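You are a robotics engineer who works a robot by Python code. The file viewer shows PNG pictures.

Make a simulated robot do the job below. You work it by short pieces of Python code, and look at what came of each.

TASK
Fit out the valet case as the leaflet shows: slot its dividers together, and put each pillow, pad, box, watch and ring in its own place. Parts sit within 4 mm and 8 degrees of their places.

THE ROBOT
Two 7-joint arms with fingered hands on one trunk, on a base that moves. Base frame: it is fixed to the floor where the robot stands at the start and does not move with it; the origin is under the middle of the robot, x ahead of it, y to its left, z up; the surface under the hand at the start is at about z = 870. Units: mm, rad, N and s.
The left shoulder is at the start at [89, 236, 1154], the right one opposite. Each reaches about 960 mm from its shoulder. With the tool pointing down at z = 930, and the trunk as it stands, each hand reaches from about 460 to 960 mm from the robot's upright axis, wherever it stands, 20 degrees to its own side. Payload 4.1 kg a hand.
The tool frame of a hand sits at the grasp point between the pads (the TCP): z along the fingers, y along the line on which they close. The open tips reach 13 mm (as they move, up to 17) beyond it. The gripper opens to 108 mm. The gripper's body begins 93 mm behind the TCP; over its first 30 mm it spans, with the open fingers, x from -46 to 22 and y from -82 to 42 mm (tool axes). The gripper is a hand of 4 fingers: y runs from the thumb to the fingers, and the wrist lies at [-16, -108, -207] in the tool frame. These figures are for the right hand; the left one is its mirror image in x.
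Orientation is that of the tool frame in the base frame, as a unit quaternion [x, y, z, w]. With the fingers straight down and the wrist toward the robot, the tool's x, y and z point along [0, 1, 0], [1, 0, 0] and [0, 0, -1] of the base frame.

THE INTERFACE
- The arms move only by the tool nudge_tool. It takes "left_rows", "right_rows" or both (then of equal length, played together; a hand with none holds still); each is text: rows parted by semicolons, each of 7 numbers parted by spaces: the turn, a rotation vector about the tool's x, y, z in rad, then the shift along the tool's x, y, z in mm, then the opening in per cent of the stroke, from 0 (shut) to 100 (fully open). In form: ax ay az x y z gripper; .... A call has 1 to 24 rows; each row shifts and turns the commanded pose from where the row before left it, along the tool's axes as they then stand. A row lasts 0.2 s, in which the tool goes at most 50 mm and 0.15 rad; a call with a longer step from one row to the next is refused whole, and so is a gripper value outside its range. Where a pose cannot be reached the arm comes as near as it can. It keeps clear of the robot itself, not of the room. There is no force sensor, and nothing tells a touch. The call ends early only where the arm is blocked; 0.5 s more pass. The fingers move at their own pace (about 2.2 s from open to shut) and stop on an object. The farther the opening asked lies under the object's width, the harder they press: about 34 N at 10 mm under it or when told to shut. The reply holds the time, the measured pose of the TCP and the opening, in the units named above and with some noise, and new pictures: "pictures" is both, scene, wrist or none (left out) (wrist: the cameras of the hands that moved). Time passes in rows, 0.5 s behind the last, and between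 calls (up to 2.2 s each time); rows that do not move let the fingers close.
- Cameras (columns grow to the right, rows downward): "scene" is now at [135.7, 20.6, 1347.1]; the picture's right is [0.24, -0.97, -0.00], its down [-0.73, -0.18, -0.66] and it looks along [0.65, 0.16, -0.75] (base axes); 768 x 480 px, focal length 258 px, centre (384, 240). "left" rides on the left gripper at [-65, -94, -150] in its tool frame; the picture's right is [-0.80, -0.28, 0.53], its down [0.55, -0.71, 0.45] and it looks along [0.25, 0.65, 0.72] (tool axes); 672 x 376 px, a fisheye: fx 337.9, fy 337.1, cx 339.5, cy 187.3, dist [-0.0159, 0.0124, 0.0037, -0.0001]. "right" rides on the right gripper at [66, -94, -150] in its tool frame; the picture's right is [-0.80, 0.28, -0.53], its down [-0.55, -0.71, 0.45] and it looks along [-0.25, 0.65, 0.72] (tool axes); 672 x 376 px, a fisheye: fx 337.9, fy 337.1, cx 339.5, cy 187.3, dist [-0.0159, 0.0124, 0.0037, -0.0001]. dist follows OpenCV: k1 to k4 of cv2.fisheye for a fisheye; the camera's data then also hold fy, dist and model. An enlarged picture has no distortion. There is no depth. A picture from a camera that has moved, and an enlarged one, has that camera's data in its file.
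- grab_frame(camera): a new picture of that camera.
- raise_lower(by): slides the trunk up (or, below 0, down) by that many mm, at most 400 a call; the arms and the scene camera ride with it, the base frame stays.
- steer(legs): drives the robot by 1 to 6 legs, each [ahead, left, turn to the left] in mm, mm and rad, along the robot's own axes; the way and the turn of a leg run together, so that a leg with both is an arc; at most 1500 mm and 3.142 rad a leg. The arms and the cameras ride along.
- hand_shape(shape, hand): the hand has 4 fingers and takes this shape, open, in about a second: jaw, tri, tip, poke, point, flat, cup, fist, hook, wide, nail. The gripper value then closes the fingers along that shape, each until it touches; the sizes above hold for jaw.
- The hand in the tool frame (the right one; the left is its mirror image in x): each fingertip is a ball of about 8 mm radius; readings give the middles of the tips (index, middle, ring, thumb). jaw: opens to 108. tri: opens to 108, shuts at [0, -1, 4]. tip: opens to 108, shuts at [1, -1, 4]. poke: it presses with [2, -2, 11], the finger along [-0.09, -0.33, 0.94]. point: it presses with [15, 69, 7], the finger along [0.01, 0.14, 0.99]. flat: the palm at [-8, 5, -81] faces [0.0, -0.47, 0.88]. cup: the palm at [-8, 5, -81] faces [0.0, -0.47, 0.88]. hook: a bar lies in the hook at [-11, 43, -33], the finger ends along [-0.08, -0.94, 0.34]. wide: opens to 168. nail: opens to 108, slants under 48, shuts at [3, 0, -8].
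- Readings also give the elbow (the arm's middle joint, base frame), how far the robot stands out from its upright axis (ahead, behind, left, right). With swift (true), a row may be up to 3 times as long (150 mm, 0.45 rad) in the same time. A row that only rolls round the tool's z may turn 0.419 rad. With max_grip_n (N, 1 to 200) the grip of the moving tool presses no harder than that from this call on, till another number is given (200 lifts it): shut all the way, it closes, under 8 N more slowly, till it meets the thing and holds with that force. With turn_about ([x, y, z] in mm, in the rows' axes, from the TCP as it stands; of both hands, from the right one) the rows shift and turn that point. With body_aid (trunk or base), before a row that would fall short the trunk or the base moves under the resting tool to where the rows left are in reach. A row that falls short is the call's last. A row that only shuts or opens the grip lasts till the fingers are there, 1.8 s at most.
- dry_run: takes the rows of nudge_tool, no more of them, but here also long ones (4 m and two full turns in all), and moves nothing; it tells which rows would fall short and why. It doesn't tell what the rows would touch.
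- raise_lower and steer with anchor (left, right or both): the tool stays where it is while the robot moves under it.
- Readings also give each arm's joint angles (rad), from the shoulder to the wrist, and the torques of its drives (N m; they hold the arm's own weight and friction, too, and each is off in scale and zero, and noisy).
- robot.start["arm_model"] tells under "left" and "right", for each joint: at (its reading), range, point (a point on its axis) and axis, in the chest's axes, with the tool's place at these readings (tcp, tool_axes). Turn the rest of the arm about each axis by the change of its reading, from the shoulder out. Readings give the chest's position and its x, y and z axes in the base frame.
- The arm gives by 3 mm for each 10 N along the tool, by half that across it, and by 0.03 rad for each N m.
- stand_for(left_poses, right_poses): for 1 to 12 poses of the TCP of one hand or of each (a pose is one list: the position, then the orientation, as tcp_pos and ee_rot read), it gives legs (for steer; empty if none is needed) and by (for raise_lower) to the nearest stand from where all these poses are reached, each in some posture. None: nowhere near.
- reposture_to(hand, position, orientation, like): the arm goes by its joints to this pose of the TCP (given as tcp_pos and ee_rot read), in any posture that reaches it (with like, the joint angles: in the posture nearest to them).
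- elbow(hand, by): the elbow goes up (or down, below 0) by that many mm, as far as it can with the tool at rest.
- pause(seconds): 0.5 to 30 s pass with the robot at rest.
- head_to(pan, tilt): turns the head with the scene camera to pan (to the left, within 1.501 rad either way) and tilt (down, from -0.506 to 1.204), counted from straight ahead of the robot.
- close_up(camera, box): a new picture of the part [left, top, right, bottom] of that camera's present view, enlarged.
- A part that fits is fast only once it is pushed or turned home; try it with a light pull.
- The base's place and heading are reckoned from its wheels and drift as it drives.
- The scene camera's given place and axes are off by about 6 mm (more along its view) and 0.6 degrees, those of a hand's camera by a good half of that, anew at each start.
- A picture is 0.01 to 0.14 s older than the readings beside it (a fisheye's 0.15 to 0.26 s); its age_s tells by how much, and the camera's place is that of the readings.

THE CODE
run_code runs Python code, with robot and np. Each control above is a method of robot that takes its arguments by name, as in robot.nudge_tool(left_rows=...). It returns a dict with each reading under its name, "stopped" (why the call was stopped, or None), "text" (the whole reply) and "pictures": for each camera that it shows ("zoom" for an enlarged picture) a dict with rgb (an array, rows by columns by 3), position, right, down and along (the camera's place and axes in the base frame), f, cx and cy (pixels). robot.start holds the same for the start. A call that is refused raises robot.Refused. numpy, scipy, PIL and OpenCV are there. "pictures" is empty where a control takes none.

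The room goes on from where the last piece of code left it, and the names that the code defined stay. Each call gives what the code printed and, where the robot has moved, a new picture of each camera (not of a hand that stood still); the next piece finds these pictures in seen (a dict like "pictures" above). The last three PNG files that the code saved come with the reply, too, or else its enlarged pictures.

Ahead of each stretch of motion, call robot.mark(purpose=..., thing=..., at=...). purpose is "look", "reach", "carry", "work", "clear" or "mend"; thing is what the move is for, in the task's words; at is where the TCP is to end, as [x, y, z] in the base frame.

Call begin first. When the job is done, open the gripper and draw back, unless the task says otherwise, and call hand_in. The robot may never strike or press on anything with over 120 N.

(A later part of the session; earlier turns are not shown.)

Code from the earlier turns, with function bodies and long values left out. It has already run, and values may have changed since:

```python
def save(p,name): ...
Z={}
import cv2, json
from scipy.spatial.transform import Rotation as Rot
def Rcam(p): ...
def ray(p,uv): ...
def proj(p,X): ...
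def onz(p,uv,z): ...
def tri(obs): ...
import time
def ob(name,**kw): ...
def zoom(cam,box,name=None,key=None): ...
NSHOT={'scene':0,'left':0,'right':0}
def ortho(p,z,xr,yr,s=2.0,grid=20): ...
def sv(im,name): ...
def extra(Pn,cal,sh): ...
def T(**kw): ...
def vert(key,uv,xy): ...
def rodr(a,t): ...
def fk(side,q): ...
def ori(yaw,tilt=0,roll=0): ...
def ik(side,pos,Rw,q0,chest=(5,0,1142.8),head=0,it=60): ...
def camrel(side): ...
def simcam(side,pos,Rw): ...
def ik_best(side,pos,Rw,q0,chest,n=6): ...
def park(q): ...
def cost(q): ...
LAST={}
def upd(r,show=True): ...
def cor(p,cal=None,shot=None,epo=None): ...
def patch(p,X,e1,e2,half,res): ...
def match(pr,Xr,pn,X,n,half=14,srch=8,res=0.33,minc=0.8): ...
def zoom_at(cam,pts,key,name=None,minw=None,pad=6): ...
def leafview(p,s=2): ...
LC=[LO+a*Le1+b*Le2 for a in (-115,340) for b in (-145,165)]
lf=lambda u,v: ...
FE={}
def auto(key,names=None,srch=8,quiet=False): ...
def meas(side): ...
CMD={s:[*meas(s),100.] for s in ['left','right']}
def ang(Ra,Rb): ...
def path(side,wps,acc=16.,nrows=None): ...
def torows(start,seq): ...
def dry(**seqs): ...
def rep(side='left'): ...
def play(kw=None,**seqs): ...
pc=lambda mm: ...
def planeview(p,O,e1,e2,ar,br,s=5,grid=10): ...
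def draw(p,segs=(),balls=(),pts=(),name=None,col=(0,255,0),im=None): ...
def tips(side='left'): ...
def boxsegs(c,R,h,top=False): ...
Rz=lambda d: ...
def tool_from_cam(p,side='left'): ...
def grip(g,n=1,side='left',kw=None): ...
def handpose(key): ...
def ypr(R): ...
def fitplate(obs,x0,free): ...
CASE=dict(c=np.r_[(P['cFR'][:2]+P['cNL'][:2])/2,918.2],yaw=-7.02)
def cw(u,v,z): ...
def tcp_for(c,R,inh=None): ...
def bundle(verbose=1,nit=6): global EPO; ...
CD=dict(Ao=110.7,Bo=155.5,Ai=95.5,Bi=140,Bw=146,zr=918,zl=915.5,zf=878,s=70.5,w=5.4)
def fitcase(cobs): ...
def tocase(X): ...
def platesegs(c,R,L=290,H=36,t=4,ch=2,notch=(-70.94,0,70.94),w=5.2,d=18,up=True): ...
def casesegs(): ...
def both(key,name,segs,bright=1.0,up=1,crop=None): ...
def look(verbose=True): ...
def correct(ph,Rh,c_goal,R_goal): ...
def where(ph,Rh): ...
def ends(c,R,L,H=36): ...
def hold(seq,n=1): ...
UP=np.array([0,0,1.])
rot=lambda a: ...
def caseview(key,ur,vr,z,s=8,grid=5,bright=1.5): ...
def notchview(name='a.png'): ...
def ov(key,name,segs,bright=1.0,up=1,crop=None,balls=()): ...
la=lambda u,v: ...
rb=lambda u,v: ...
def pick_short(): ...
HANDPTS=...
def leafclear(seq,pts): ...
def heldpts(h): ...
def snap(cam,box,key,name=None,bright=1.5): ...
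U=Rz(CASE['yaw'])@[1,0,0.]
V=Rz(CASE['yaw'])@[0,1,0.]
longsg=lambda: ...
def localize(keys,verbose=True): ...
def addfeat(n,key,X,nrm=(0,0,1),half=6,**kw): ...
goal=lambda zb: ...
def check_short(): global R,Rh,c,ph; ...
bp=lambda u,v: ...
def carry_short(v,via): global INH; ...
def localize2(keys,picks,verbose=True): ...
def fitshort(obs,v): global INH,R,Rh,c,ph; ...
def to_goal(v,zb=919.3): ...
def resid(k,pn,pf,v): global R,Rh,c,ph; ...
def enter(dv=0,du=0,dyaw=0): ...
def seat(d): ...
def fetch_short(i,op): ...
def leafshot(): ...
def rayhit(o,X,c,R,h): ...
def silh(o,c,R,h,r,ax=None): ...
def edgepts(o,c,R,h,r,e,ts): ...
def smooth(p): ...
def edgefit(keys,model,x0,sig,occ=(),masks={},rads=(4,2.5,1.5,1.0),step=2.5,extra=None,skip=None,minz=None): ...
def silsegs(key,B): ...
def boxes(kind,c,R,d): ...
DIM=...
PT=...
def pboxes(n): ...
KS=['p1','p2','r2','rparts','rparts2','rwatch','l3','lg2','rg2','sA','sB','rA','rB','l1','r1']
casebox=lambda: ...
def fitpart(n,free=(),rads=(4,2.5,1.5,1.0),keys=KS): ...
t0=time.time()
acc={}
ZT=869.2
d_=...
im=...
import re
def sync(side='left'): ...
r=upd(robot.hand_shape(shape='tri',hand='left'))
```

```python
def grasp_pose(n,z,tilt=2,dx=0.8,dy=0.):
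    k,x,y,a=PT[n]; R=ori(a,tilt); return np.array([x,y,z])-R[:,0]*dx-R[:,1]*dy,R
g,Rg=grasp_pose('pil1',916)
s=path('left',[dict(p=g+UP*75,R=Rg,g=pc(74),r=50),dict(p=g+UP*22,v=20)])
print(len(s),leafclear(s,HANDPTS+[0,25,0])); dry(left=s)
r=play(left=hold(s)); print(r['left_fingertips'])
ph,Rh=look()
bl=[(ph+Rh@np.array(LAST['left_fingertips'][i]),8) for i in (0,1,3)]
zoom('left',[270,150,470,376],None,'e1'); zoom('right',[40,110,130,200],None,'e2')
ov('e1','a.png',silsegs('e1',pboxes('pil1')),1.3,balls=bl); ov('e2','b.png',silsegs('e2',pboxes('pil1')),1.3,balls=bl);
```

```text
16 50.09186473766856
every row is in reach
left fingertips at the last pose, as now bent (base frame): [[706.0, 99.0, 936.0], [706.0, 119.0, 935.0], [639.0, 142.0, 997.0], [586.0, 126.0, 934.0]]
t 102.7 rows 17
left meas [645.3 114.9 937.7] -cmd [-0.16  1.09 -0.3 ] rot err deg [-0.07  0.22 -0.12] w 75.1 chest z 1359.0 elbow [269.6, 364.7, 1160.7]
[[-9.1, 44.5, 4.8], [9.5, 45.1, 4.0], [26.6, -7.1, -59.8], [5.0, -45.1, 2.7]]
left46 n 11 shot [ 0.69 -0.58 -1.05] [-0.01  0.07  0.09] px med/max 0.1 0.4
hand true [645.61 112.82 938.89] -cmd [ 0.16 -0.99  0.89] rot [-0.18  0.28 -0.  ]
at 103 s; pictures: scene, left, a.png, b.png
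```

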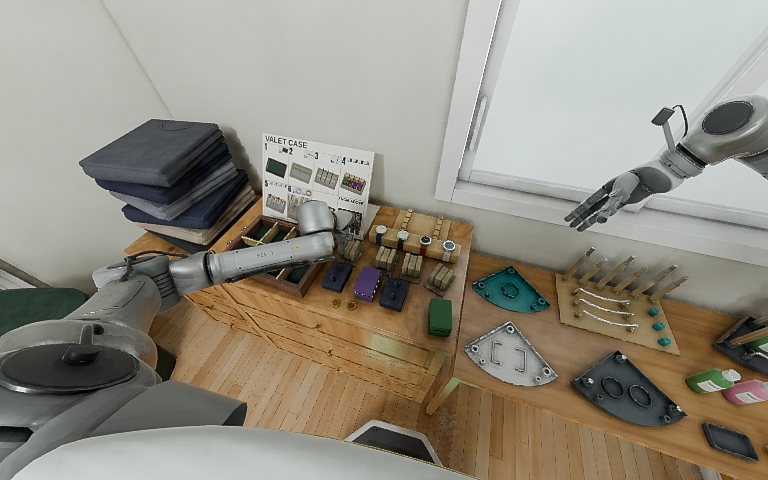

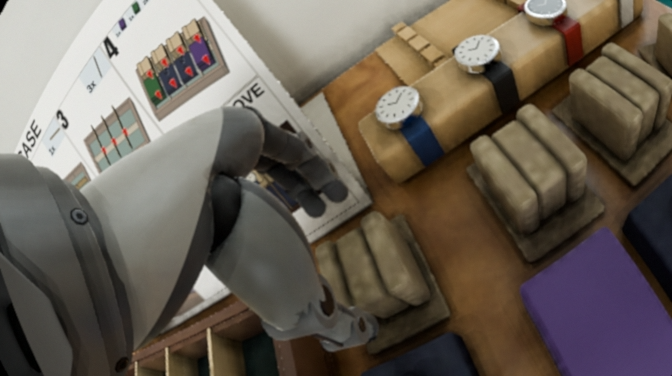

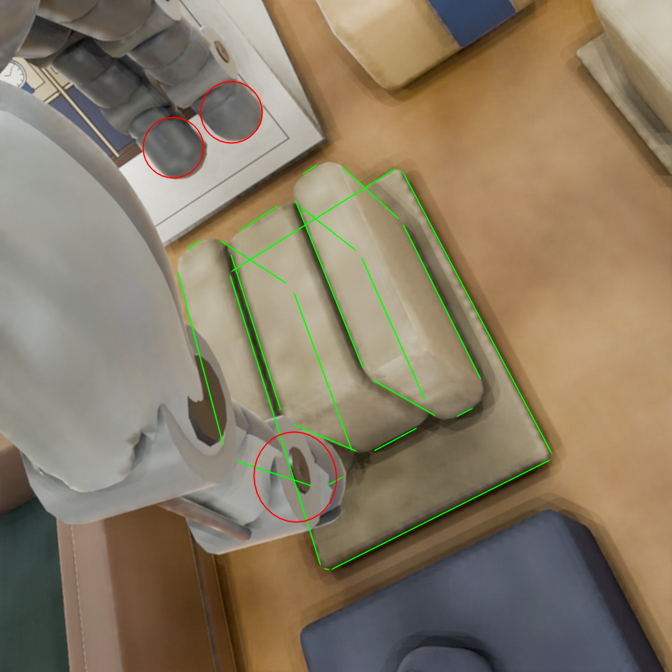

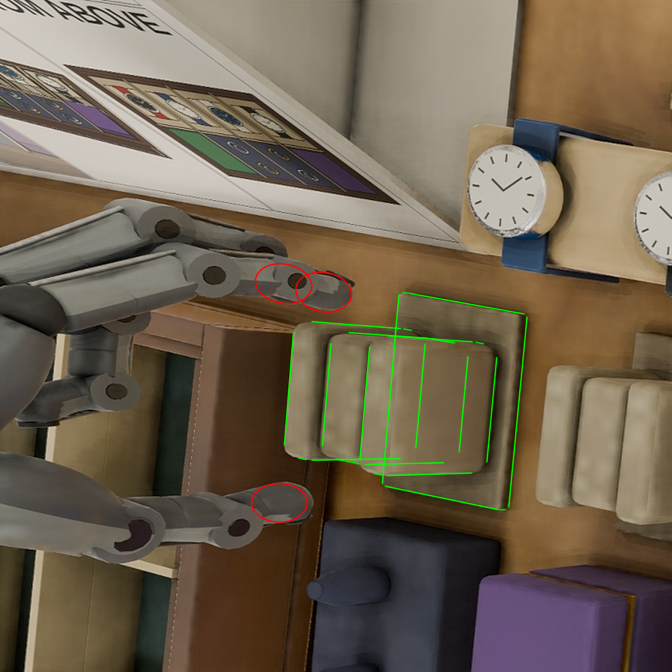

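```python
CELLV=[106.3,35.3,-35.3,-106.3]; CELLU=48.7
def part_pose(n): k,x,y,a=PT[n]; return np.array([x,y,ZT]),Rz(a)
def carry_part(n,u,v,zb=922.5,lift=70,via=None,off=(-0.3,-0.3,1.0),thing='pillow'):
    pt,Rt=tcp_for(cw(u,v,zb),Rz(CASE['yaw'])); pt=pt-off; p1,R1,_=CMD['left']
    robot.mark(purpose='carry',thing=thing,at=(pt-UP*(zb-883)).tolist())
    top=max(p1[2]+lift,pt[2]+14)
    w=[dict(p=p1+[0,0,8],v=8,r=0),dict(p=np.r_[p1[:2],top+4],v=28,r=14)]
    if via is not None: w.append(dict(p=np.r_[via,top+4],r=60,v=42))
    w+=[dict(p=np.r_[pt[:2],top+2],R=Rt,v=42,r=14),dict(p=pt,v=10)]
    s=path('left',w,acc=14); cl=leafclear(s,HANDPTS+[0,22,0]); print(len(s),'leaflet',round(cl)); assert cl>8
    return hold(s)
p0=CMD['left'][0]; gp=p0+np.array([0,1.2,914.8-ph[2]])
play(left=path('left',[dict(p=gp,v=9)]))
r=grip(0,1,kw=dict(max_grip_n=15)); print(r['left_fingertips'])
ph,Rh=look(); c,R=part_pose('pil1'); INH=(Rh.T@(c-ph),Rh.T@R); print(INH[0])
zoom('left',[270,150,470,376],None,'e1'); ov('e1','a.png',silsegs('e1',pboxes('pil1')),1.3);
```

```text
t 103.7 rows 3
left meas [647.2 115.3 914.6] -cmd [1.74 0.29 0.69] rot err deg [ 0.02  0.3  -0.12] w 75.1 chest z 1359.0 elbow [266.2, 356.7, 1150.3]
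t 105.2 rows 1
left meas [646.8 115.6 914.7] -cmd [1.34 0.59 0.79] rot err deg [-0.07  0.22 -0.12] w 50.8 chest z 1359.0 elbow [262.9, 355.9, 1153.1]
[[-8.0, 32.1, 4.6], [9.6, 32.4, 4.2], [27.7, -6.9, -62.0], [2.5, -34.0, 3.0]]
left48 n 11 shot [0.22 0.05 0.75] [0.04 0.   0.04] px med/max 0.05 0.1
hand true [646.71 115.19 914.98] -cmd [1.25 0.18 1.07] rot [-0.18  0.28 -0.01]
[-0.53 -2.51 45.73]
at 105 s; pictures: scene, left, a.png
```

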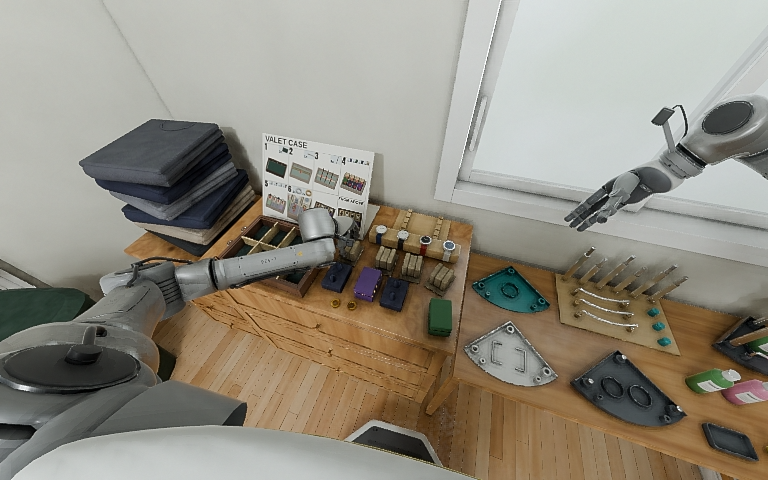

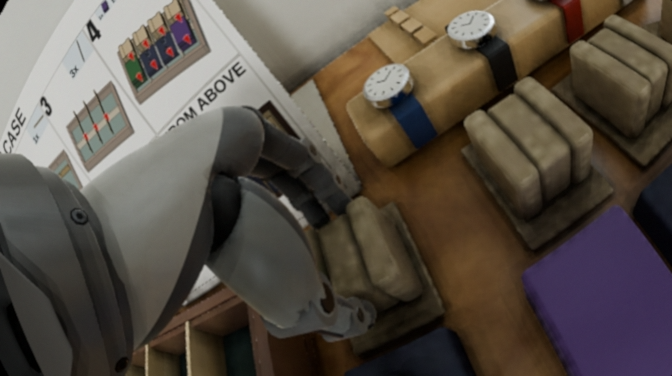

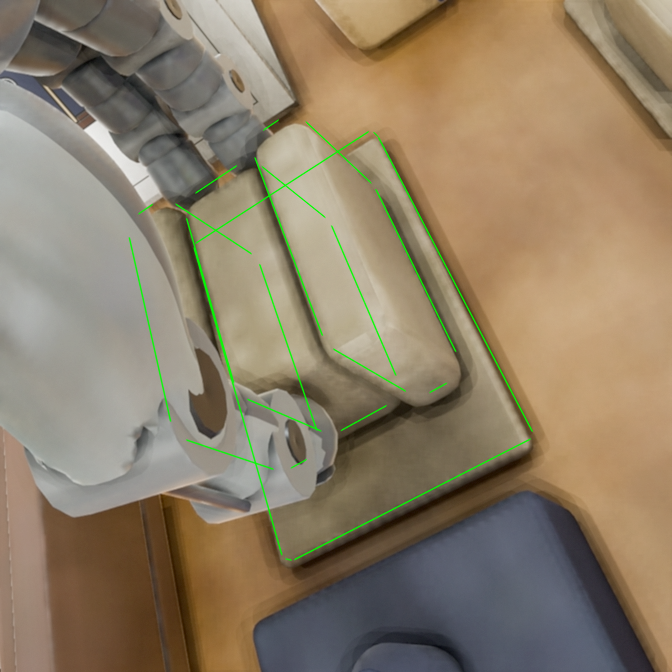

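```python
def caps(ph,Rh,cam):
    ft=np.array(LAST['left_fingertips']); C=[]; w=lambda p:ph+Rh@np.array(p,float)
    t=ft[3]; ip=t+[1,-7,-18]; mc=np.array([t[0]+5,t[1]*0.45-26,-45]); C+=[(w(t),w(ip),10),(w(ip),w(mc),12),(w(mc),w((8,-32,-100)),19)]
    for f in ft[:3]:
        if f[2]>-20: d=f+[0,7,-15]; pp=np.array([f[0],0.45*f[1]+33,-33]); C+=[(w(f),w(d),9.5),(w(d),w(pp),11),(w(pp),w((f[0],33,-82)),12)]
        else: C+=[(w(f),w((f[0],30,-45)),12),(w((f[0],30,-45)),w((f[0],33,-82)),12)]
    C+=[(w((12,5,-108)),w((16,-108,-207)),42)]
    if cam!='left':
        el=np.array(LAST['left_elbow']); C+=[(w((-65,-94,-150)),w((-20,-80,-170)),22),(w((16,-108,-207)),w((16,-141,-250)),50),(w((16,-141,-250)),el,55),(el,np.array(LAST['chest position'])+[85,235,10],70)]
    return C
def occl(o,X,C):
    out=np.zeros(len(X),bool); D=X-o; Ln_=np.linalg.norm(D,axis=1); D=D/Ln_[:,None]
    for a,b,r in C:
        for t in np.linspace(0,1,max(int(np.linalg.norm(b-a)/r*2),2)+1):
            s_=a+(b-a)*t-o; al=D@s_; out|=(al>0)&(al<Ln_+r*0.5)&(s_@s_-al**2<r*r)
    return out
def refresh_static():
    n=str(NSHOT['left'])
    zoom_at('scene',LC,'sleaf'+n); auto('sleaf'+n,[m for m in FE if m[:2]=='lf'],quiet=True); localize(['sleaf'+n],False)
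    zoom('right',[0,20,110,140],None,'rleaf'+n); auto('rleaf'+n,[m for m in FE if m[:2]=='lf'],quiet=True); localize(['rleaf'+n],False)
    for k in('sleaf'+n,'rleaf'+n): Z[k].pop('gray',None)
def corners(B): return np.array([c+R@(h*[a,b,d]) for c,R,h,r in B for a in(-1,1) for b in(-1,1) for d in(-1,1)])
def report(c,R,kind,u,v):
    d=DIM[kind]; e=ypr(Rz(CASE['yaw']).T@R); print('offset from cell',(tocase(c)-[u,v,0]),'yaw/pitch/roll',e)
    K=np.array([tocase(c+R@[a*d['L']/2,b*d['W']/2,0]) for a in(-1,1) for b in(-1,1)]); print('corner z',K[:,2])
def fitheld(kind,u,v,occ=(),rads=(4,2.5,1.5,1.0),cams=('left','right','scene'),sig=(3,3,2,2.5,2,2),show=True,quiet=False):
    global ph,Rh,c,R,INH
    ph,Rh=look(not quiet); refresh_static(); c0,R0=where(ph,Rh); B0=boxes(kind,c0,R0,DIM[kind]); ks=[]
    for cam in cams: zoom_at(cam,corners(B0),'h'+cam,minw={'scene':(110,70),'right':(90,90),'left':(120,120)}[cam],pad=10); ks.append('h'+cam)
    masks={k:(lambda X,o=cor(Z[k])['position'],C=caps(ph,Rh,Z[k]['cam']):occl(o,X,C)) for k in ks}
    pose=lambda x:(c0+x[:3],Rot.from_euler('ZYX',x[3:],degrees=True).as_matrix()@R0)
    x,sd,inl,N=edgefit(ks,lambda x:boxes(kind,*pose(x),DIM[kind]),np.zeros(6),sig,occ,masks,rads=rads,step=3,skip=lambda k,bi,e:bi==3)
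    c,R=pose(x); print('fit',x,'sd',sd,'inl %.2f'%inl,N); INH=(Rh.T@(c-ph),Rh.T@R); report(c,R,kind,u,v)
    if show:
        B=boxes(kind,c,R,DIM[kind])[:3]; ims=[]
        for k in ks:
            im=ov(k,None,silsegs(k,B),1.4); im=draw(Z[k],cellsegs(u,v),im=im,col=(255,255,0))
            if k=='hscene': im=im[:,144:624]
            ims.append(cv2.resize(im,(480,480),interpolation=cv2.INTER_AREA))
        sv(np.hstack(ims),'a.png')
def cellsegs(u,v):
    v0,v1=max(v-33.3,-CD['Bi']) if v>-100 else -CD['Bi'],v+33.3 if v<100 else CD['Bi']; u0,u1=u-46.7,u+46.7; z=919
    q=[cw(u0,v0,z),cw(u1,v0,z),cw(u1,v1,z),cw(u0,v1,z)]; return [(q[i],q[(i+1)%4]) for i in range(4)]
INH=(INH[0]+[0,-0.8,0],INH[1])
r=play(left=carry_part('pil1',CELLU,CELLV[2])); print(r['left_fingertips'])
fitheld('pil',CELLU,CELLV[2])
```

```text
11 leaflet 44
t 108.3 rows 12
left meas [625.3 301.  968.3] -cmd [-0.75  0.3   0.99] rot err deg [-0.02 -0.06 -0.13] w 48.2 chest z 1358.6 elbow [198.1, 443.3, 1260.8]
[[-10.5, 30.9, 4.2], [9.5, 32.3, 4.3], [26.9, -4.7, -69.8], [2.5, -34.0, 3.0]]
left49 n 26 shot [ 0.77 -0.59  0.36] [ 0.06 -0.04  0.  ] px med/max 0.09 6.1
hand true [626.92 301.69 968.17] -cmd [0.87 0.99 0.87] rot [-0.03  0.14  0.05]
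fit [ 0.73 -0.08 -0.13  0.11 -0.11 -0.14] sd [0.11 0.1  0.13 0.16 0.23 0.22] inl 0.94 378
offset from cell [  1.63   1.39 922.24] yaw/pitch/roll [ 0.16  0.01 -0.18]
corner z [922.35 922.14 922.33 922.13]
at 108 s; pictures: scene, left, a.png
```

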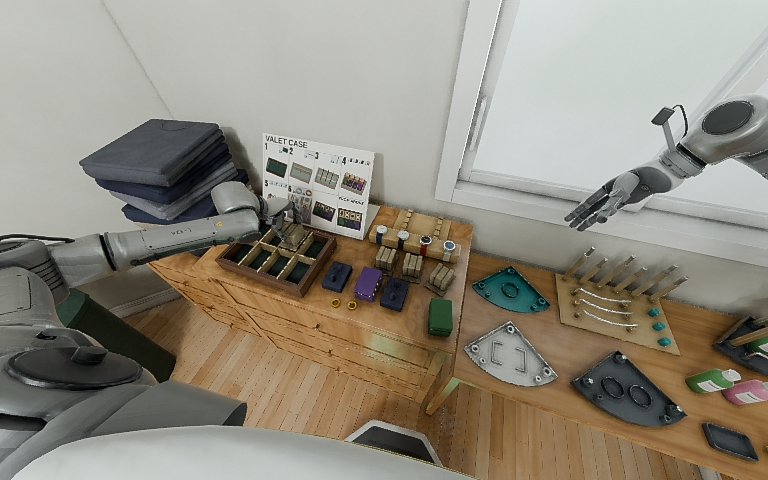

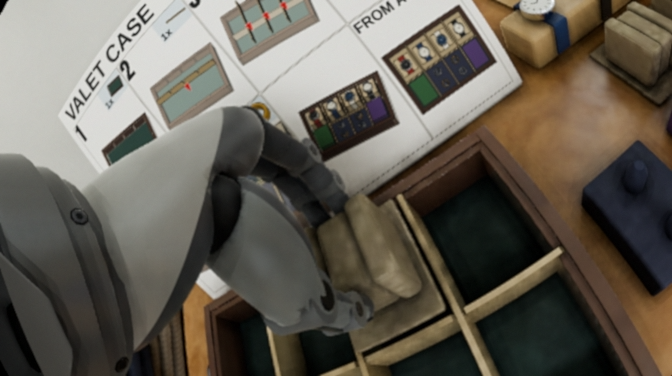

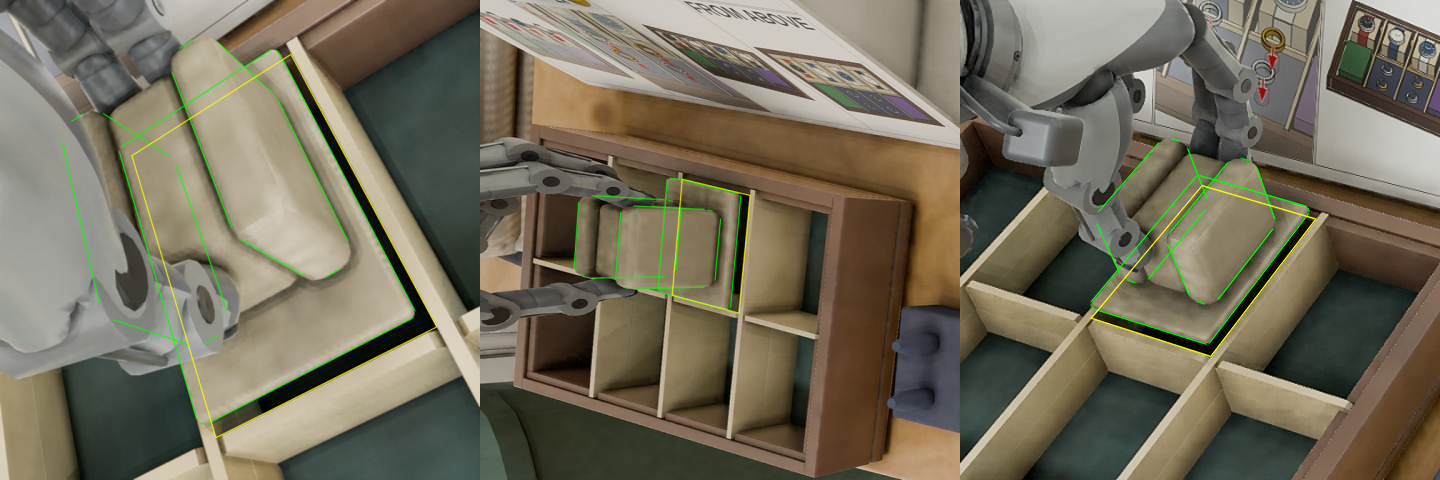

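```python
def center_in(kind,u,v,zs=(920.6,919.8,919.5),tolv=0.4,tolu=0.7,zin=912.5):
    global ph,Rh,c,R
    for i,z in enumerate(zs):
        o=tocase(c)-[u,v,0]; yw=ypr(Rz(CASE['yaw']).T@R)
        if i>0 and abs(o[1])+abs(np.radians(yw[0]))*45<tolv+0.25 and abs(o[0])<tolu+0.3: break
        pc_,Rc_=correct(ph,Rh,cw(u,v,z),Rz(CASE['yaw']))
        play(left=hold(path('left',[dict(p=pc_,R=Rc_,v=3)]))); ph,Rh=look(False); c,R=where(ph,Rh); report(c,R,kind,u,v)
    o=tocase(c)-[u,v,0]; p0,R0,g=CMD['left']; b=p0-U*o[0]*0.6-V*o[1]*0.6; dz=o[2]-zin
    play(left=hold([(b-UP*dz*f,R0,g) for f in(0.1,0.35,0.65,1.0)]))
    fitheld(kind,u,v,occ=cellwalls(),quiet=True)
def cellwalls():
    Rc=Rz(CASE['yaw']); zc=(919+883)/2; h=18
    W=[(cw(0,0,zc),Rc,np.array([2,145,h]),0)]+[(cw(0,k*CD['s'],zc),Rc,np.array([100,2,h]),0) for k in(-1,0,1)]
    W+=[(cw(s*103,0,zc),Rc,np.array([7.6,155,h]),0) for s in(-1,1)]+[(cw(0,s*147.6,zc),Rc,np.array([110,7.4,h]),0) for s in(-1,1)]
    return W
center_in('pil',CELLU,CELLV[2])
```

```text
t 109.2 rows 2
left meas [624.8 300.1 965.5] -cmd [ 0.56  0.73 -0.17] rot err deg [-0.2  -0.03  0.03] w 48.2 chest z 1358.6 elbow [199.2, 442.6, 1257.9]
offset from cell [  0.19  -0.58 920.35] yaw/pitch/roll [ 0.21 -0.   -0.15]
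corner z [920.43 920.26 920.44 920.27]
t 110.1 rows 2
left meas [623.9 302.3 965.4] -cmd [-0.21  2.45  0.28] rot err deg [-0.35 -0.02  0.24] w 48.3 chest z 1358.7 elbow [199.2, 442.6, 1257.9]
offset from cell [ -0.21   0.68 920.41] yaw/pitch/roll [ 0.17  0.1  -0.18]
corner z [920.59 920.39 920.43 920.23]
t 111.0 rows 2
left meas [623.5 299.9 964.2] -cmd [-0.63  0.89 -0.02] rot err deg [-0.11 -0.    0.09] w 48.3 chest z 1358.7 elbow [196.9, 442.0, 1256.7]
offset from cell [ -0.07  -0.15 919.09] yaw/pitch/roll [-0.18 -0.16  0.23]
corner z [918.83 919.08 919.09 919.34]
t 113.2 rows 5
left meas [624.2 299.3 956.8] -cmd [ 0.01  0.21 -0.84] rot err deg [ 0.05 -0.01  0.09] w 48.2 chest z 1358.7 elbow [198.0, 442.8, 1253.1]
fit [ 0.31  0.35 -0.46  0.16 -0.31  0.5 ] sd [0.14 0.16 0.18 0.25 0.25 0.29] inl 0.95 228
offset from cell [  0.34   0.01 911.9 ] yaw/pitch/roll [ 0.02 -0.44  0.84]
corner z [911.07 912.02 911.77 912.73]
at 113 s; pictures: scene, left, a.png
```

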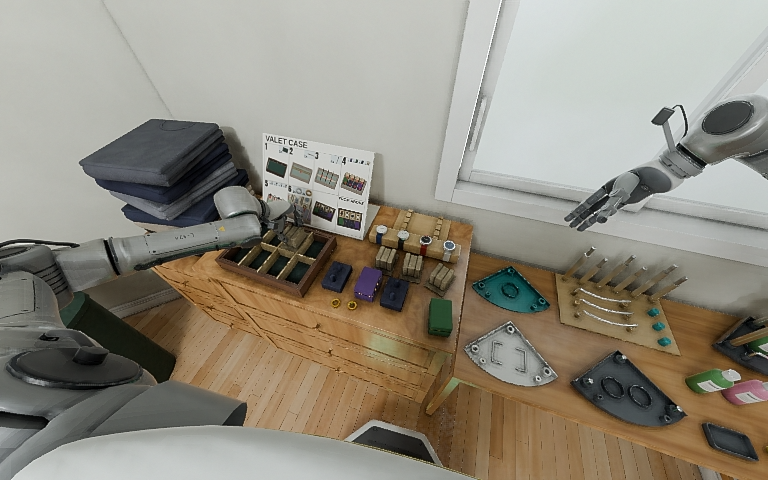

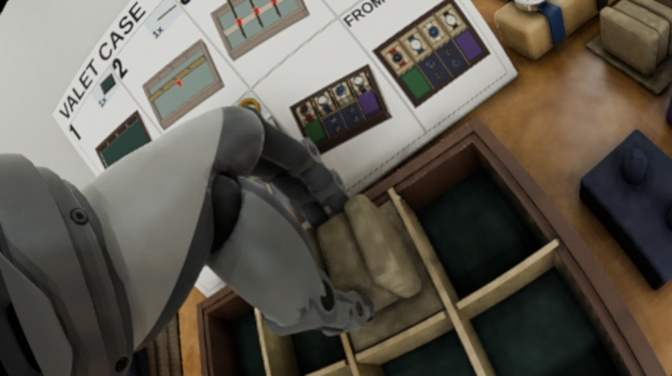

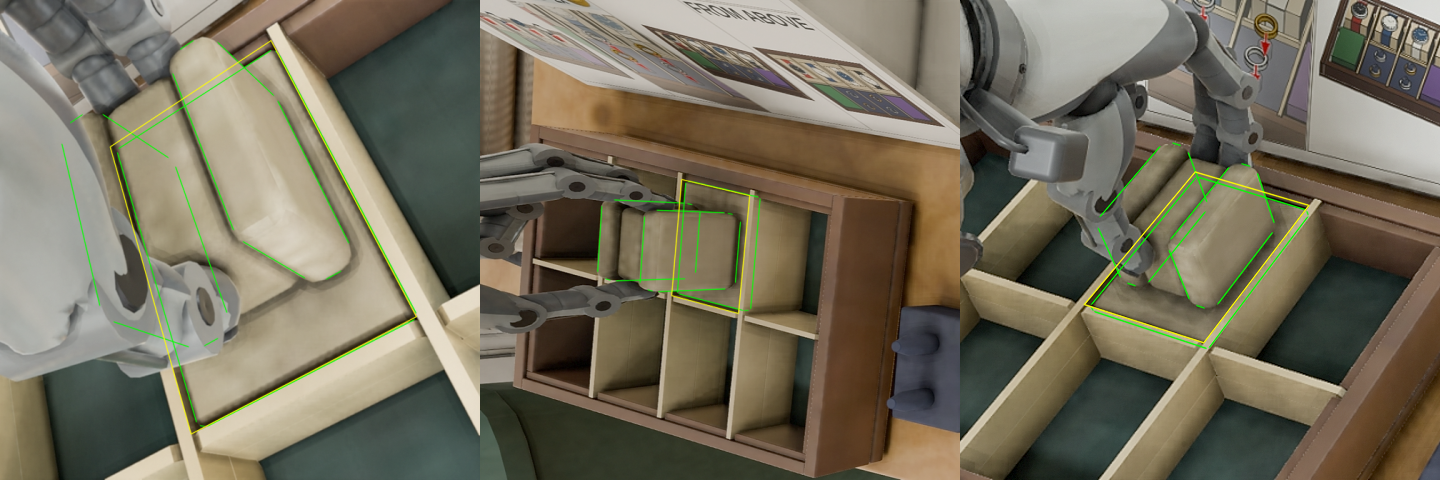

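```python
def lower(kind,u,v,zb=882.8,fit=True):
    p0,R0,g=CMD['left']; dz=tocase(c)[2]-zb
    play(left=hold(path('left',[dict(p=p0-UP*dz,v=8)],acc=6)))
    if fit: fitheld(kind,u,v,occ=cellwalls()+PLACED(),quiet=True,sig=(1,1,2,1,1.5,1.5))
DONE={}
def PLACED(): return sum([boxes(k,c_,R_,DIM[k]) for k,c_,R_ in DONE.values()],[])
lower('pil',CELLU,CELLV[2])
```

```text
t 114.9 rows 6
left meas [623.6 299.8 928.5] -cmd [-0.59  0.71 -0.04] rot err deg [-0.11 -0.    0.09] w 48.2 chest z 1358.6 elbow [197.6, 433.2, 1232.2]
fit [ 0.11  0.09 -0.19 -0.09  0.05 -0.19] sd [0.28 0.24 0.17 0.28 0.35 0.29] inl 0.90 127
offset from cell [  0.3   -0.15 882.92] yaw/pitch/roll [-0.13 -0.38  0.57]
corner z [882.3  882.95 882.9  883.54]
at 115 s; pictures: scene, left, a.png
```

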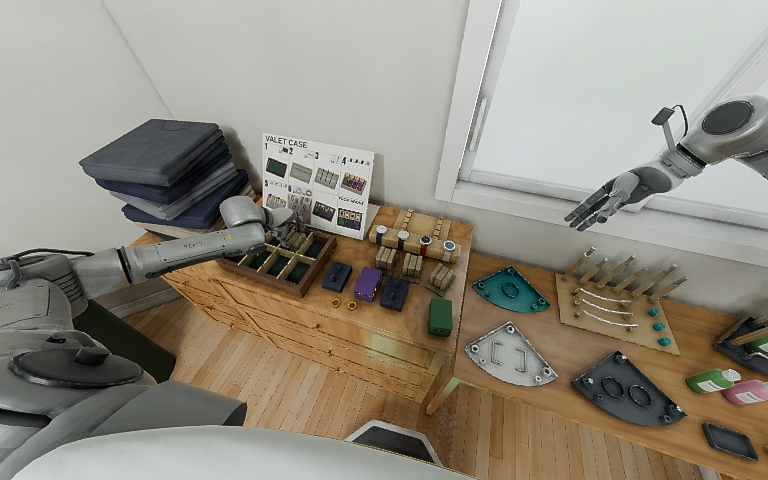

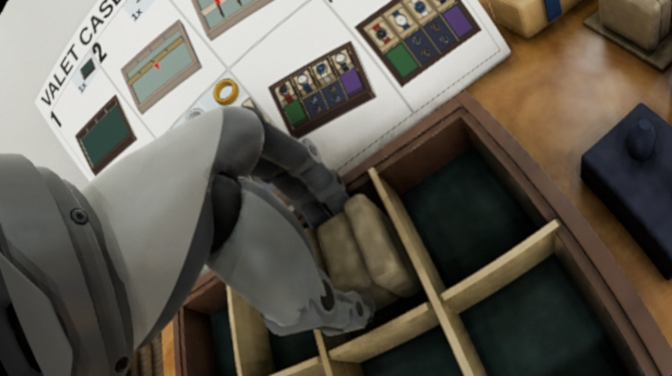

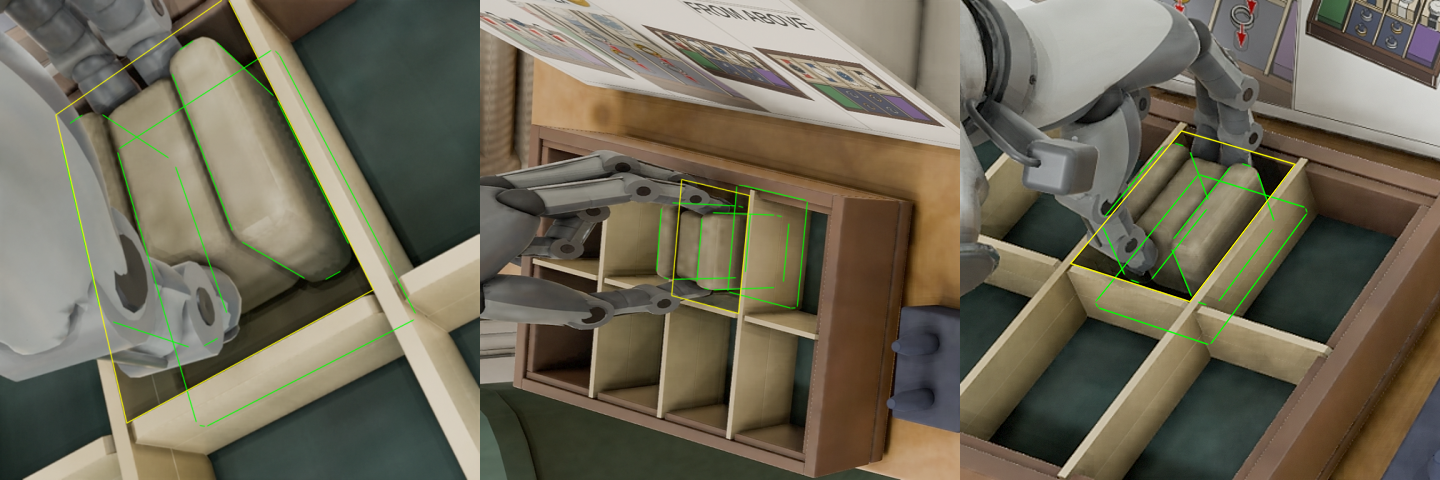

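```python
def release(op,thing):
    robot.mark(purpose='clear',thing=thing,at=(CMD['left'][0]+UP*30).tolist()); return grip(pc(op),1)
def fetch(n,z,op,thing,tilt=2,dx=0.8,dy=0.,zt=965,via=None,force=15,wr=None,off=(0.6,0,0.9),rise=None):
    global ph,Rh,c,R,INH
    g,Rg=grasp_pose(n,z,tilt,dx,dy); g=g-off; p0,R0,g0=CMD['left']
    robot.mark(purpose='reach',thing=thing,at=g.tolist())
    w=[dict(p=np.r_[p0[:2],p0[2]+(rise or 16)],v=14,r=0),dict(p=np.r_[p0[:2],zt],v=28,r=16)]
    if via is not None: w.append(dict(p=np.r_[via,zt],r=60))
    w+=[dict(p=np.r_[g[:2],zt],R=Rg,g=pc(op),r=22),dict(p=g+UP*16,v=20,r=0),dict(p=g,v=9)]
    s=path('left',w); cl=leafclear(s,HANDPTS+[0,25,0]); print(len(s),'leaflet',round(cl)); assert cl>8
    t=robot.dry_run(left_rows=torows(CMD['left'],s[:24]))['text']; assert 'every row is in reach' in t,t
    play(left=s)
    r=grip(0,1,kw=dict(max_grip_n=force)); print(r['left_fingertips'])
    if wr: assert wr[0]<r['left_grip_width']<wr[1]
    ph,Rh=look(); c,R=part_pose(n); INH=(Rh.T@(c-ph),Rh.T@R); print(INH[0])
def play_checked(s):
    t=robot.dry_run(left_rows=torows(CMD['left'],s[:24]))['text']; assert 'every row is in reach' in t,t
    r=play(left=s); print(r['left_fingertips']); return r
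DONE['pil1']=('pil',cw(CELLU,CELLV[2],883),Rz(CASE['yaw'])); INH_P=(INH[0].copy(),INH[1].copy()); print(INH_P[0])
release(64,'pillow')
fetch('pil2',914.8,74,'pillow',wr=(45,58))
INH=(np.r_[INH[0][0],INH_P[0][1],INH[0][2]],INH[1])
play_checked(carry_part('pil2',CELLU,CELLV[1],zb=922,lift=78,off=(0.5,0.6,0.8)))
fitheld('pil',CELLU,CELLV[1],occ=PLACED())
```

```text
[-0.03 -2.25 46.54]
t 116.3 rows 1
left meas [623.6 299.9 928.8] -cmd [-0.59  0.81  0.26] rot err deg [-0.11 -0.    0.09] w 64.0 chest z 1358.7 elbow [197.6, 433.2, 1232.2]
14 leaflet 68
t 120.0 rows 14
left meas [636.2 -11.2 914. ] -cmd [ 0.49 -0.06  0.1 ] rot err deg [-0.06  0.22  0.03] w 72.7 chest z 1359.4 elbow [304.5, 281.4, 1107.6]
t 121.3 rows 1
left meas [636.1 -11.1 914.1] -cmd [0.39 0.04 0.2 ] rot err deg [0.02 0.13 0.03] w 51.3 chest z 1359.4 elbow [304.5, 281.4, 1107.6]
[[-8.9, 31.7, 4.4], [9.7, 34.2, 5.0], [28.3, -8.4, -60.7], [2.4, -33.5, 3.4]]
left57 n 7 shot [0.01 0.03 0.98] [ 0.04 -0.01  0.07] px med/max 0.04 0.2
hand true [637.16 -10.78 914.99] -cmd [1.45 0.36 1.09] rot [-0.09  0.2  -0.03]
[ 0.44 -2.26 45.74]
17 leaflet 72
t 126.2 rows 18
left meas [634.  370.2 966.4] -cmd [ 1.49  1.21 -0.59] rot err deg [-0.11  0.03  0.29] w 47.3 chest z 1362.0 elbow [193.0, 448.7, 1271.1]
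[[-8.9, 31.7, 4.4], [9.2, 32.0, 5.3], [26.9, -3.8, -70.9], [3.0, -33.1, 2.8]]
left58 n 28 shot [0.08 0.05 0.26] [ 0.05 -0.04 -0.02] px med/max 0.09 10.8
hand true [633.49 369.75 967.53] -cmd [0.98 0.76 0.54] rot [-0.13  0.21  0.45]
fit [ 0.52  0.6  -0.4   0.94 -0.1   0.58] sd [0.12 0.1  0.14 0.16 0.24 0.2 ] inl 0.91 351
offset from cell [  0.75   0.74 921.35] yaw/pitch/roll [1.39 0.16 0.43]
corner z [921.23 921.72 920.98 921.46]
at 126 s; pictures: scene, left, a.png
```

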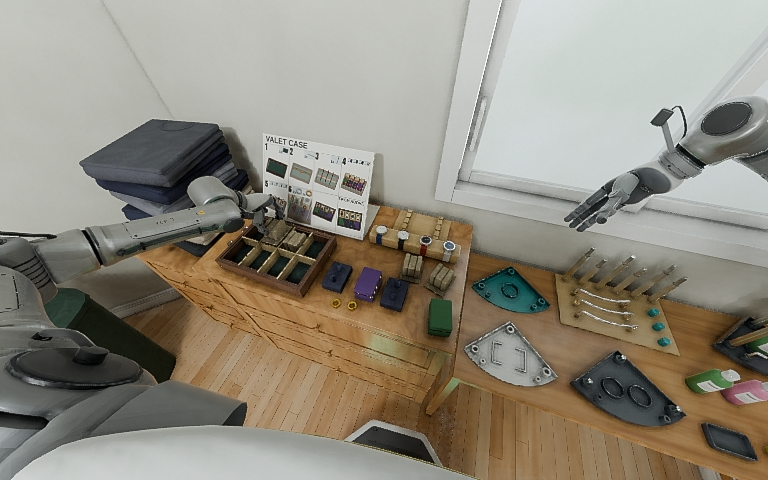

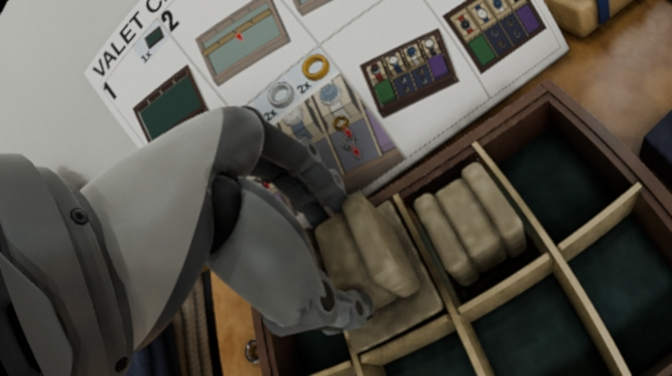

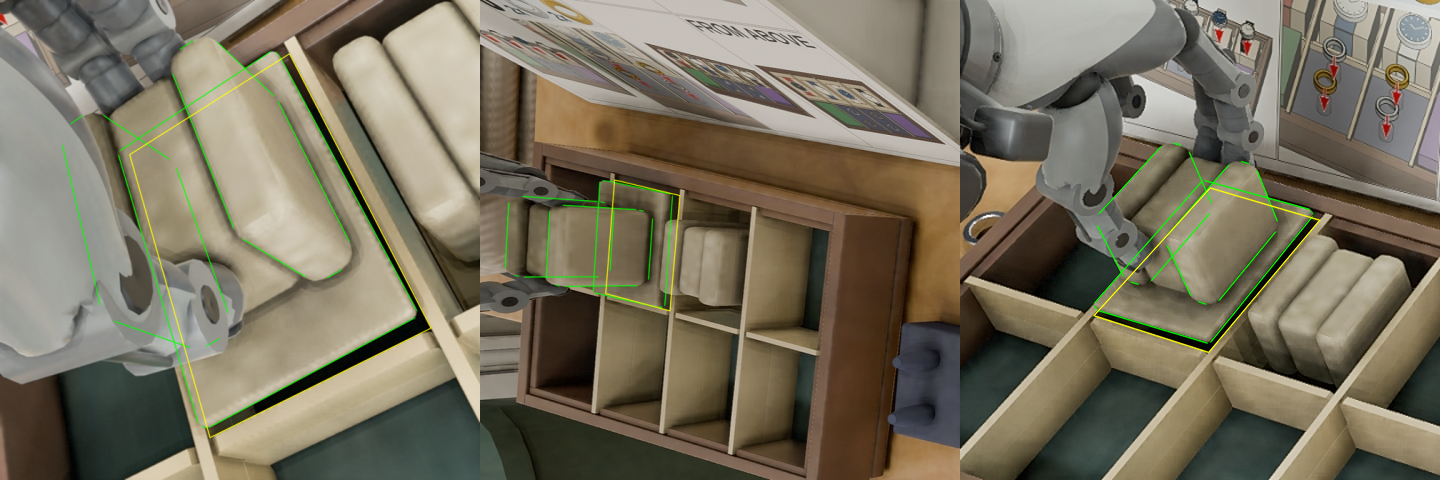

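```python
def center_in(kind,u,v,zs=(920.2,919.7,919.5),tolv=0.75,tolu=1.0,zin=912.5):
    global ph,Rh,c,R
    for i,z in enumerate(zs):
        o=tocase(c)-[u,v,0]; yw=ypr(Rz(CASE['yaw']).T@R)
        if abs(o[1])+abs(np.radians(yw[0]))*45<tolv and abs(o[0])<tolu and max(abs(yw[1:]))<1.2: break
        pc_,Rc_=correct(ph,Rh,cw(u,v,z),Rz(CASE['yaw']))
        if i>0: pc_[:2]=CMD['left'][0][:2]+0.75*(pc_-CMD['left'][0])[:2]
        play(left=hold(path('left',[dict(p=pc_,R=Rc_,v=3)]))); ph,Rh=look(False); c,R=where(ph,Rh); report(c,R,kind,u,v)
    o=tocase(c)-[u,v,0]; p0,R0,g=CMD['left']; b=p0-U*o[0]*0.5-V*o[1]*0.5; dz=o[2]-zin
    play(left=hold([(b-UP*dz*f,R0,g) for f in(0.1,0.35,0.65,1.0)]))
    fitheld(kind,u,v,occ=cellwalls()+PLACED(),quiet=True)
    K=corners(boxes(kind,c,R,DIM[kind])[:1]); return np.sort(K[:,2])[3]<zin+2.5
ok=center_in('pil',CELLU,CELLV[1]); print(ok)
if ok: lower('pil',CELLU,CELLV[1])
```

```text
t 127.5 rows 4
left meas [632.1 369.9 964.9] -cmd [ 0.53  1.21 -0.95] rot err deg [-0.22  0.1   0.37] w 47.9 chest z 1362.0 elbow [192.0, 446.4, 1276.8]
offset from cell [ -0.39   0.16 920.3 ] yaw/pitch/roll [-0.08  0.14 -0.16]
corner z [920.49 920.32 920.27 920.1 ]
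t 129.0 rows 5
left meas [632.2 370.3 957.3] -cmd [ 0.45  1.71 -0.76] rot err deg [-0.22  0.1   0.37] w 47.9 chest z 1362.0 elbow [191.9, 445.6, 1269.0]
fit [-0.64  0.73  1.47  0.71  0.76  2.18] sd [0.17 0.15 0.2  0.26 0.34 0.27] inl 0.82 226
offset from cell [ -0.71   0.79 914.11] yaw/pitch/roll [0.7  1.14 1.9 ]
corner z [913.94 916.08 912.14 914.28]
False
at 129 s; pictures: scene, left, a.png
```

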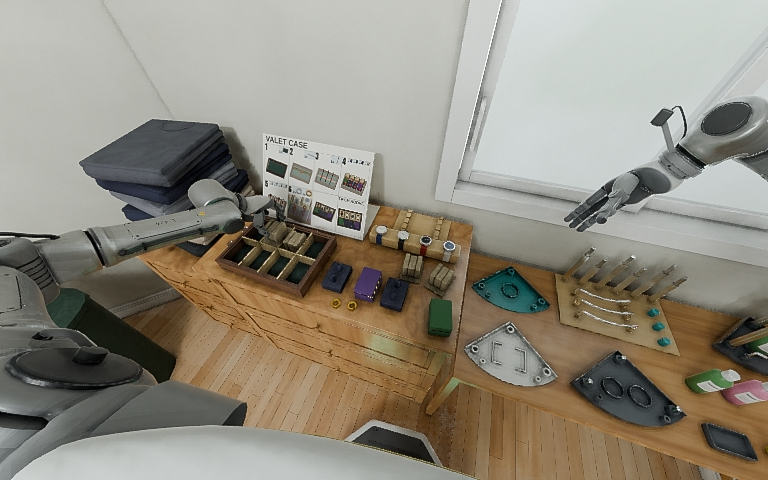

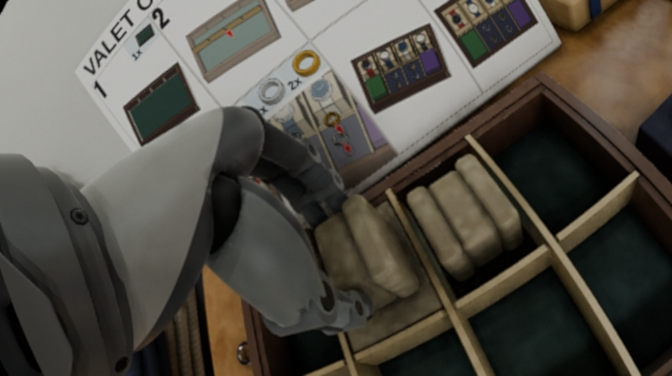

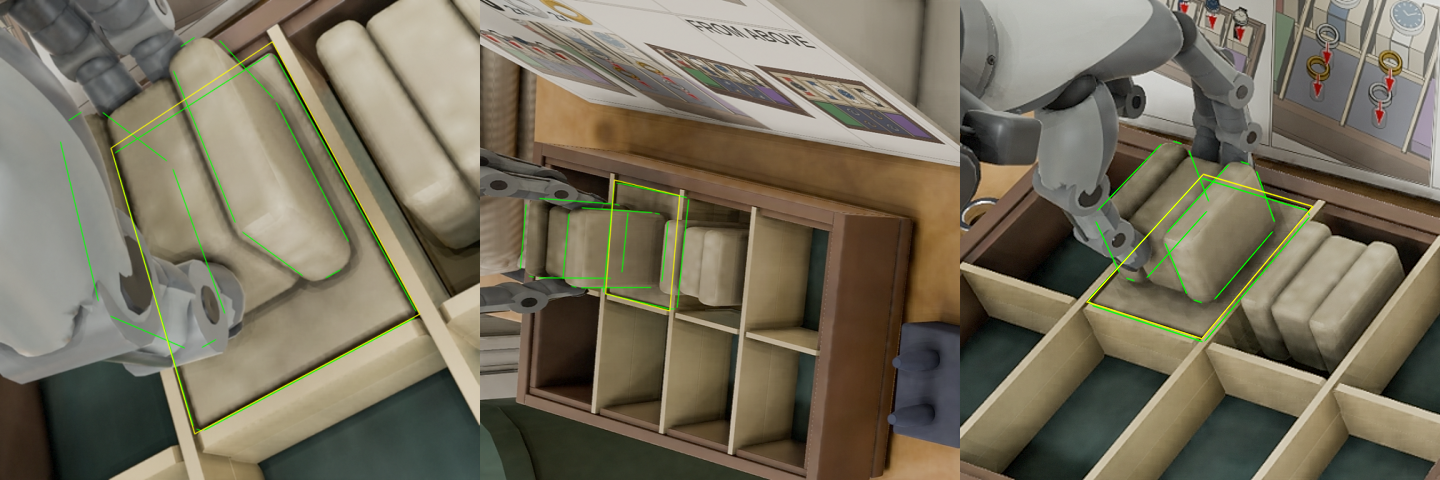

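```python
c=cw(CELLU,CELLV[1],912.6); R=Rz(CASE['yaw']); INH=(Rh.T@(c-ph),Rh.T@R)
lower('pil',CELLU,CELLV[1])
```

```text
t 130.7 rows 6
left meas [632.3 369.7 928.9] -cmd [0.55 1.11 0.64] rot err deg [-0.21  0.26  0.37] w 47.9 chest z 1362.0 elbow [195.7, 438.8, 1249.2]
fit [ 0.29  0.92 -0.38  0.5  -0.02  0.49] sd [0.34 0.18 0.17 0.31 0.39 0.26] inl 0.99 131
offset from cell [  0.34   0.55 883.02] yaw/pitch/roll [0.4  0.   0.47]
corner z [882.75 883.29 882.75 883.28]
at 131 s; pictures: scene, left, a.png
```

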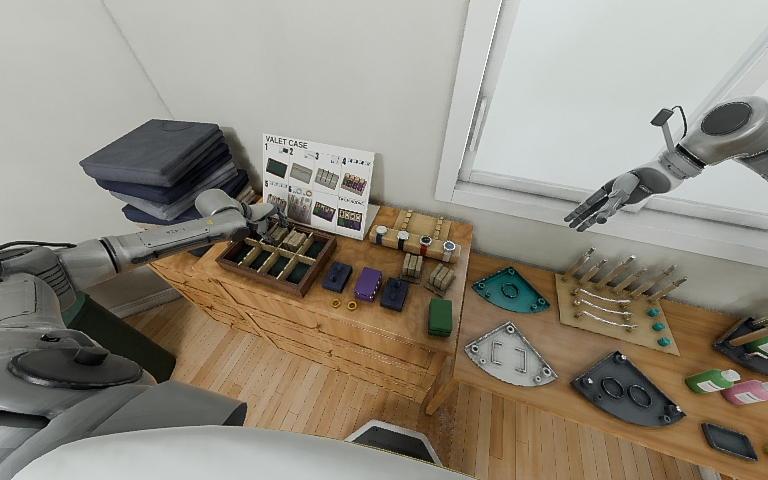

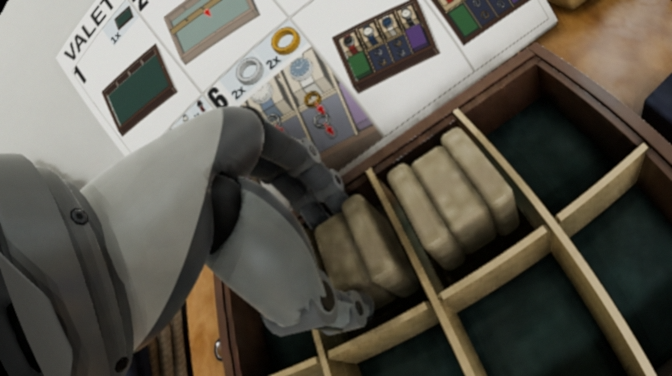

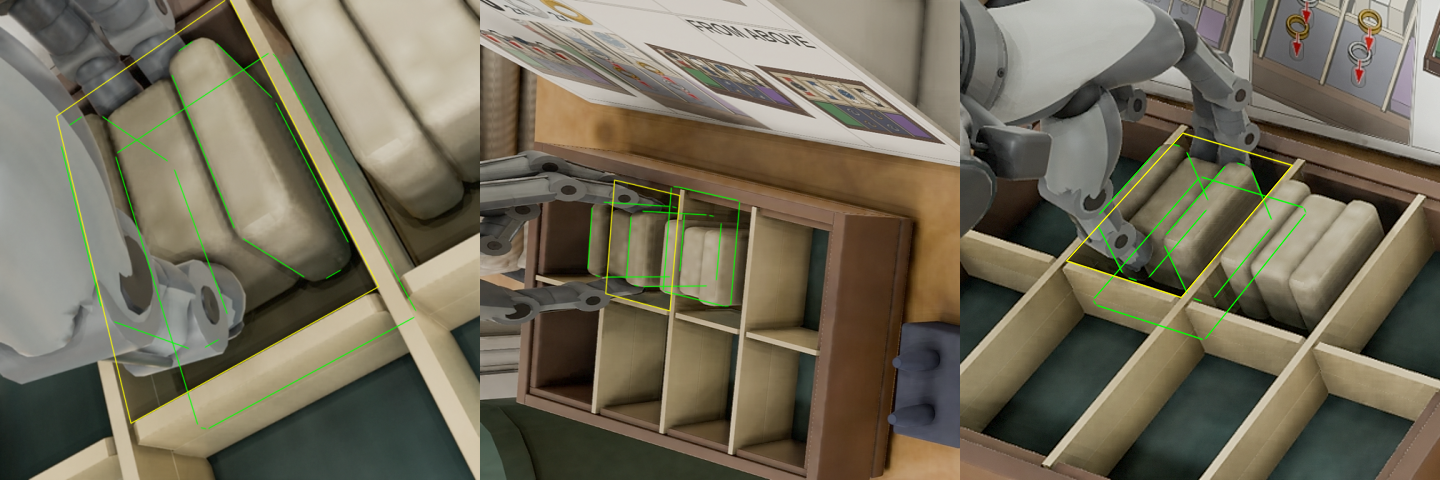

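```python
DONE['pil2']=('pil',c.copy(),R.copy())
release(64,'pillow')
fetch('purple',916.4,108,'purple box',tilt=1.5,dx=2.0,dy=-0.8,wr=(76,90))
play_checked(carry_part('purple',-CELLU,CELLV[3],zb=924,lift=68,off=(0.5,0.4,0.6),thing='purple box'))
fitheld('box',-CELLU,CELLV[3],occ=PLACED())
```

```text
t 132.2 rows 1
left meas [632.6 369.8 928.7] -cmd [0.85 1.21 0.44] rot err deg [-0.22  0.1   0.37] w 65.4 chest z 1362.0 elbow [195.7, 438.8, 1249.2]
15 leaflet 75
t 136.2 rows 15
left meas [532.5  18.2 915.7] -cmd [0.73 1.32 0.18] rot err deg [ 0.14 -0.05 -0.05] w 105.2 chest z 1360.2 elbow [230.5, 324.2, 1091.4]
t 137.7 rows 1
left meas [532.5  18.1 915.6] -cmd [0.73 1.22 0.08] rot err deg [-0.02 -0.04 -0.05] w 83.9 chest z 1360.2 elbow [225.8, 322.1, 1090.2]
[[-10.5, 48.8, 5.1], [10.7, 49.9, 3.9], [27.5, -7.6, -61.6], [5.2, -48.0, 2.5]]
left64 n 13 shot [ 0.07 -1.06 -0.28] [-0.05  0.04 -0.06] px med/max 0.05 0.1
hand true [533.76  18.18 916.12] -cmd [1.99 1.3  0.6 ] rot [0.01 0.07 0.14]
[ 0.59 -3.24 46.86]
12 leaflet 142
t 141.6 rows 13
left meas [520.7 241.3 970.8] -cmd [0.71 1.33 0.48] rot err deg [-0.08  0.14 -0.12] w 80.9 chest z 1361.0 elbow [127.0, 454.1, 1245.5]
[[-10.0, 49.1, 4.0], [9.8, 49.5, 4.4], [28.2, -4.5, -70.6], [5.2, -48.0, 2.5]]
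left65 n 26 shot [0.04 0.21 0.22] [ 0.07  0.02 -0.03] px med/max 0.11 4.5
hand true [521.27 240.81 971.82] -cmd [1.27 0.84 1.49] rot [-0.08  0.22  0.02]
fit [ 2.61 -1.1  -0.07 -0.34  0.14  0.38] sd [0.16 0.14 0.14 0.25 0.35 0.38] inl 0.98 250
offset from cell [  3.27  -0.33 924.83] yaw/pitch/roll [-0.32  0.39  0.25]
corner z [925.   925.25 924.42 924.67]
at 142 s; pictures: scene, left, a.png
```

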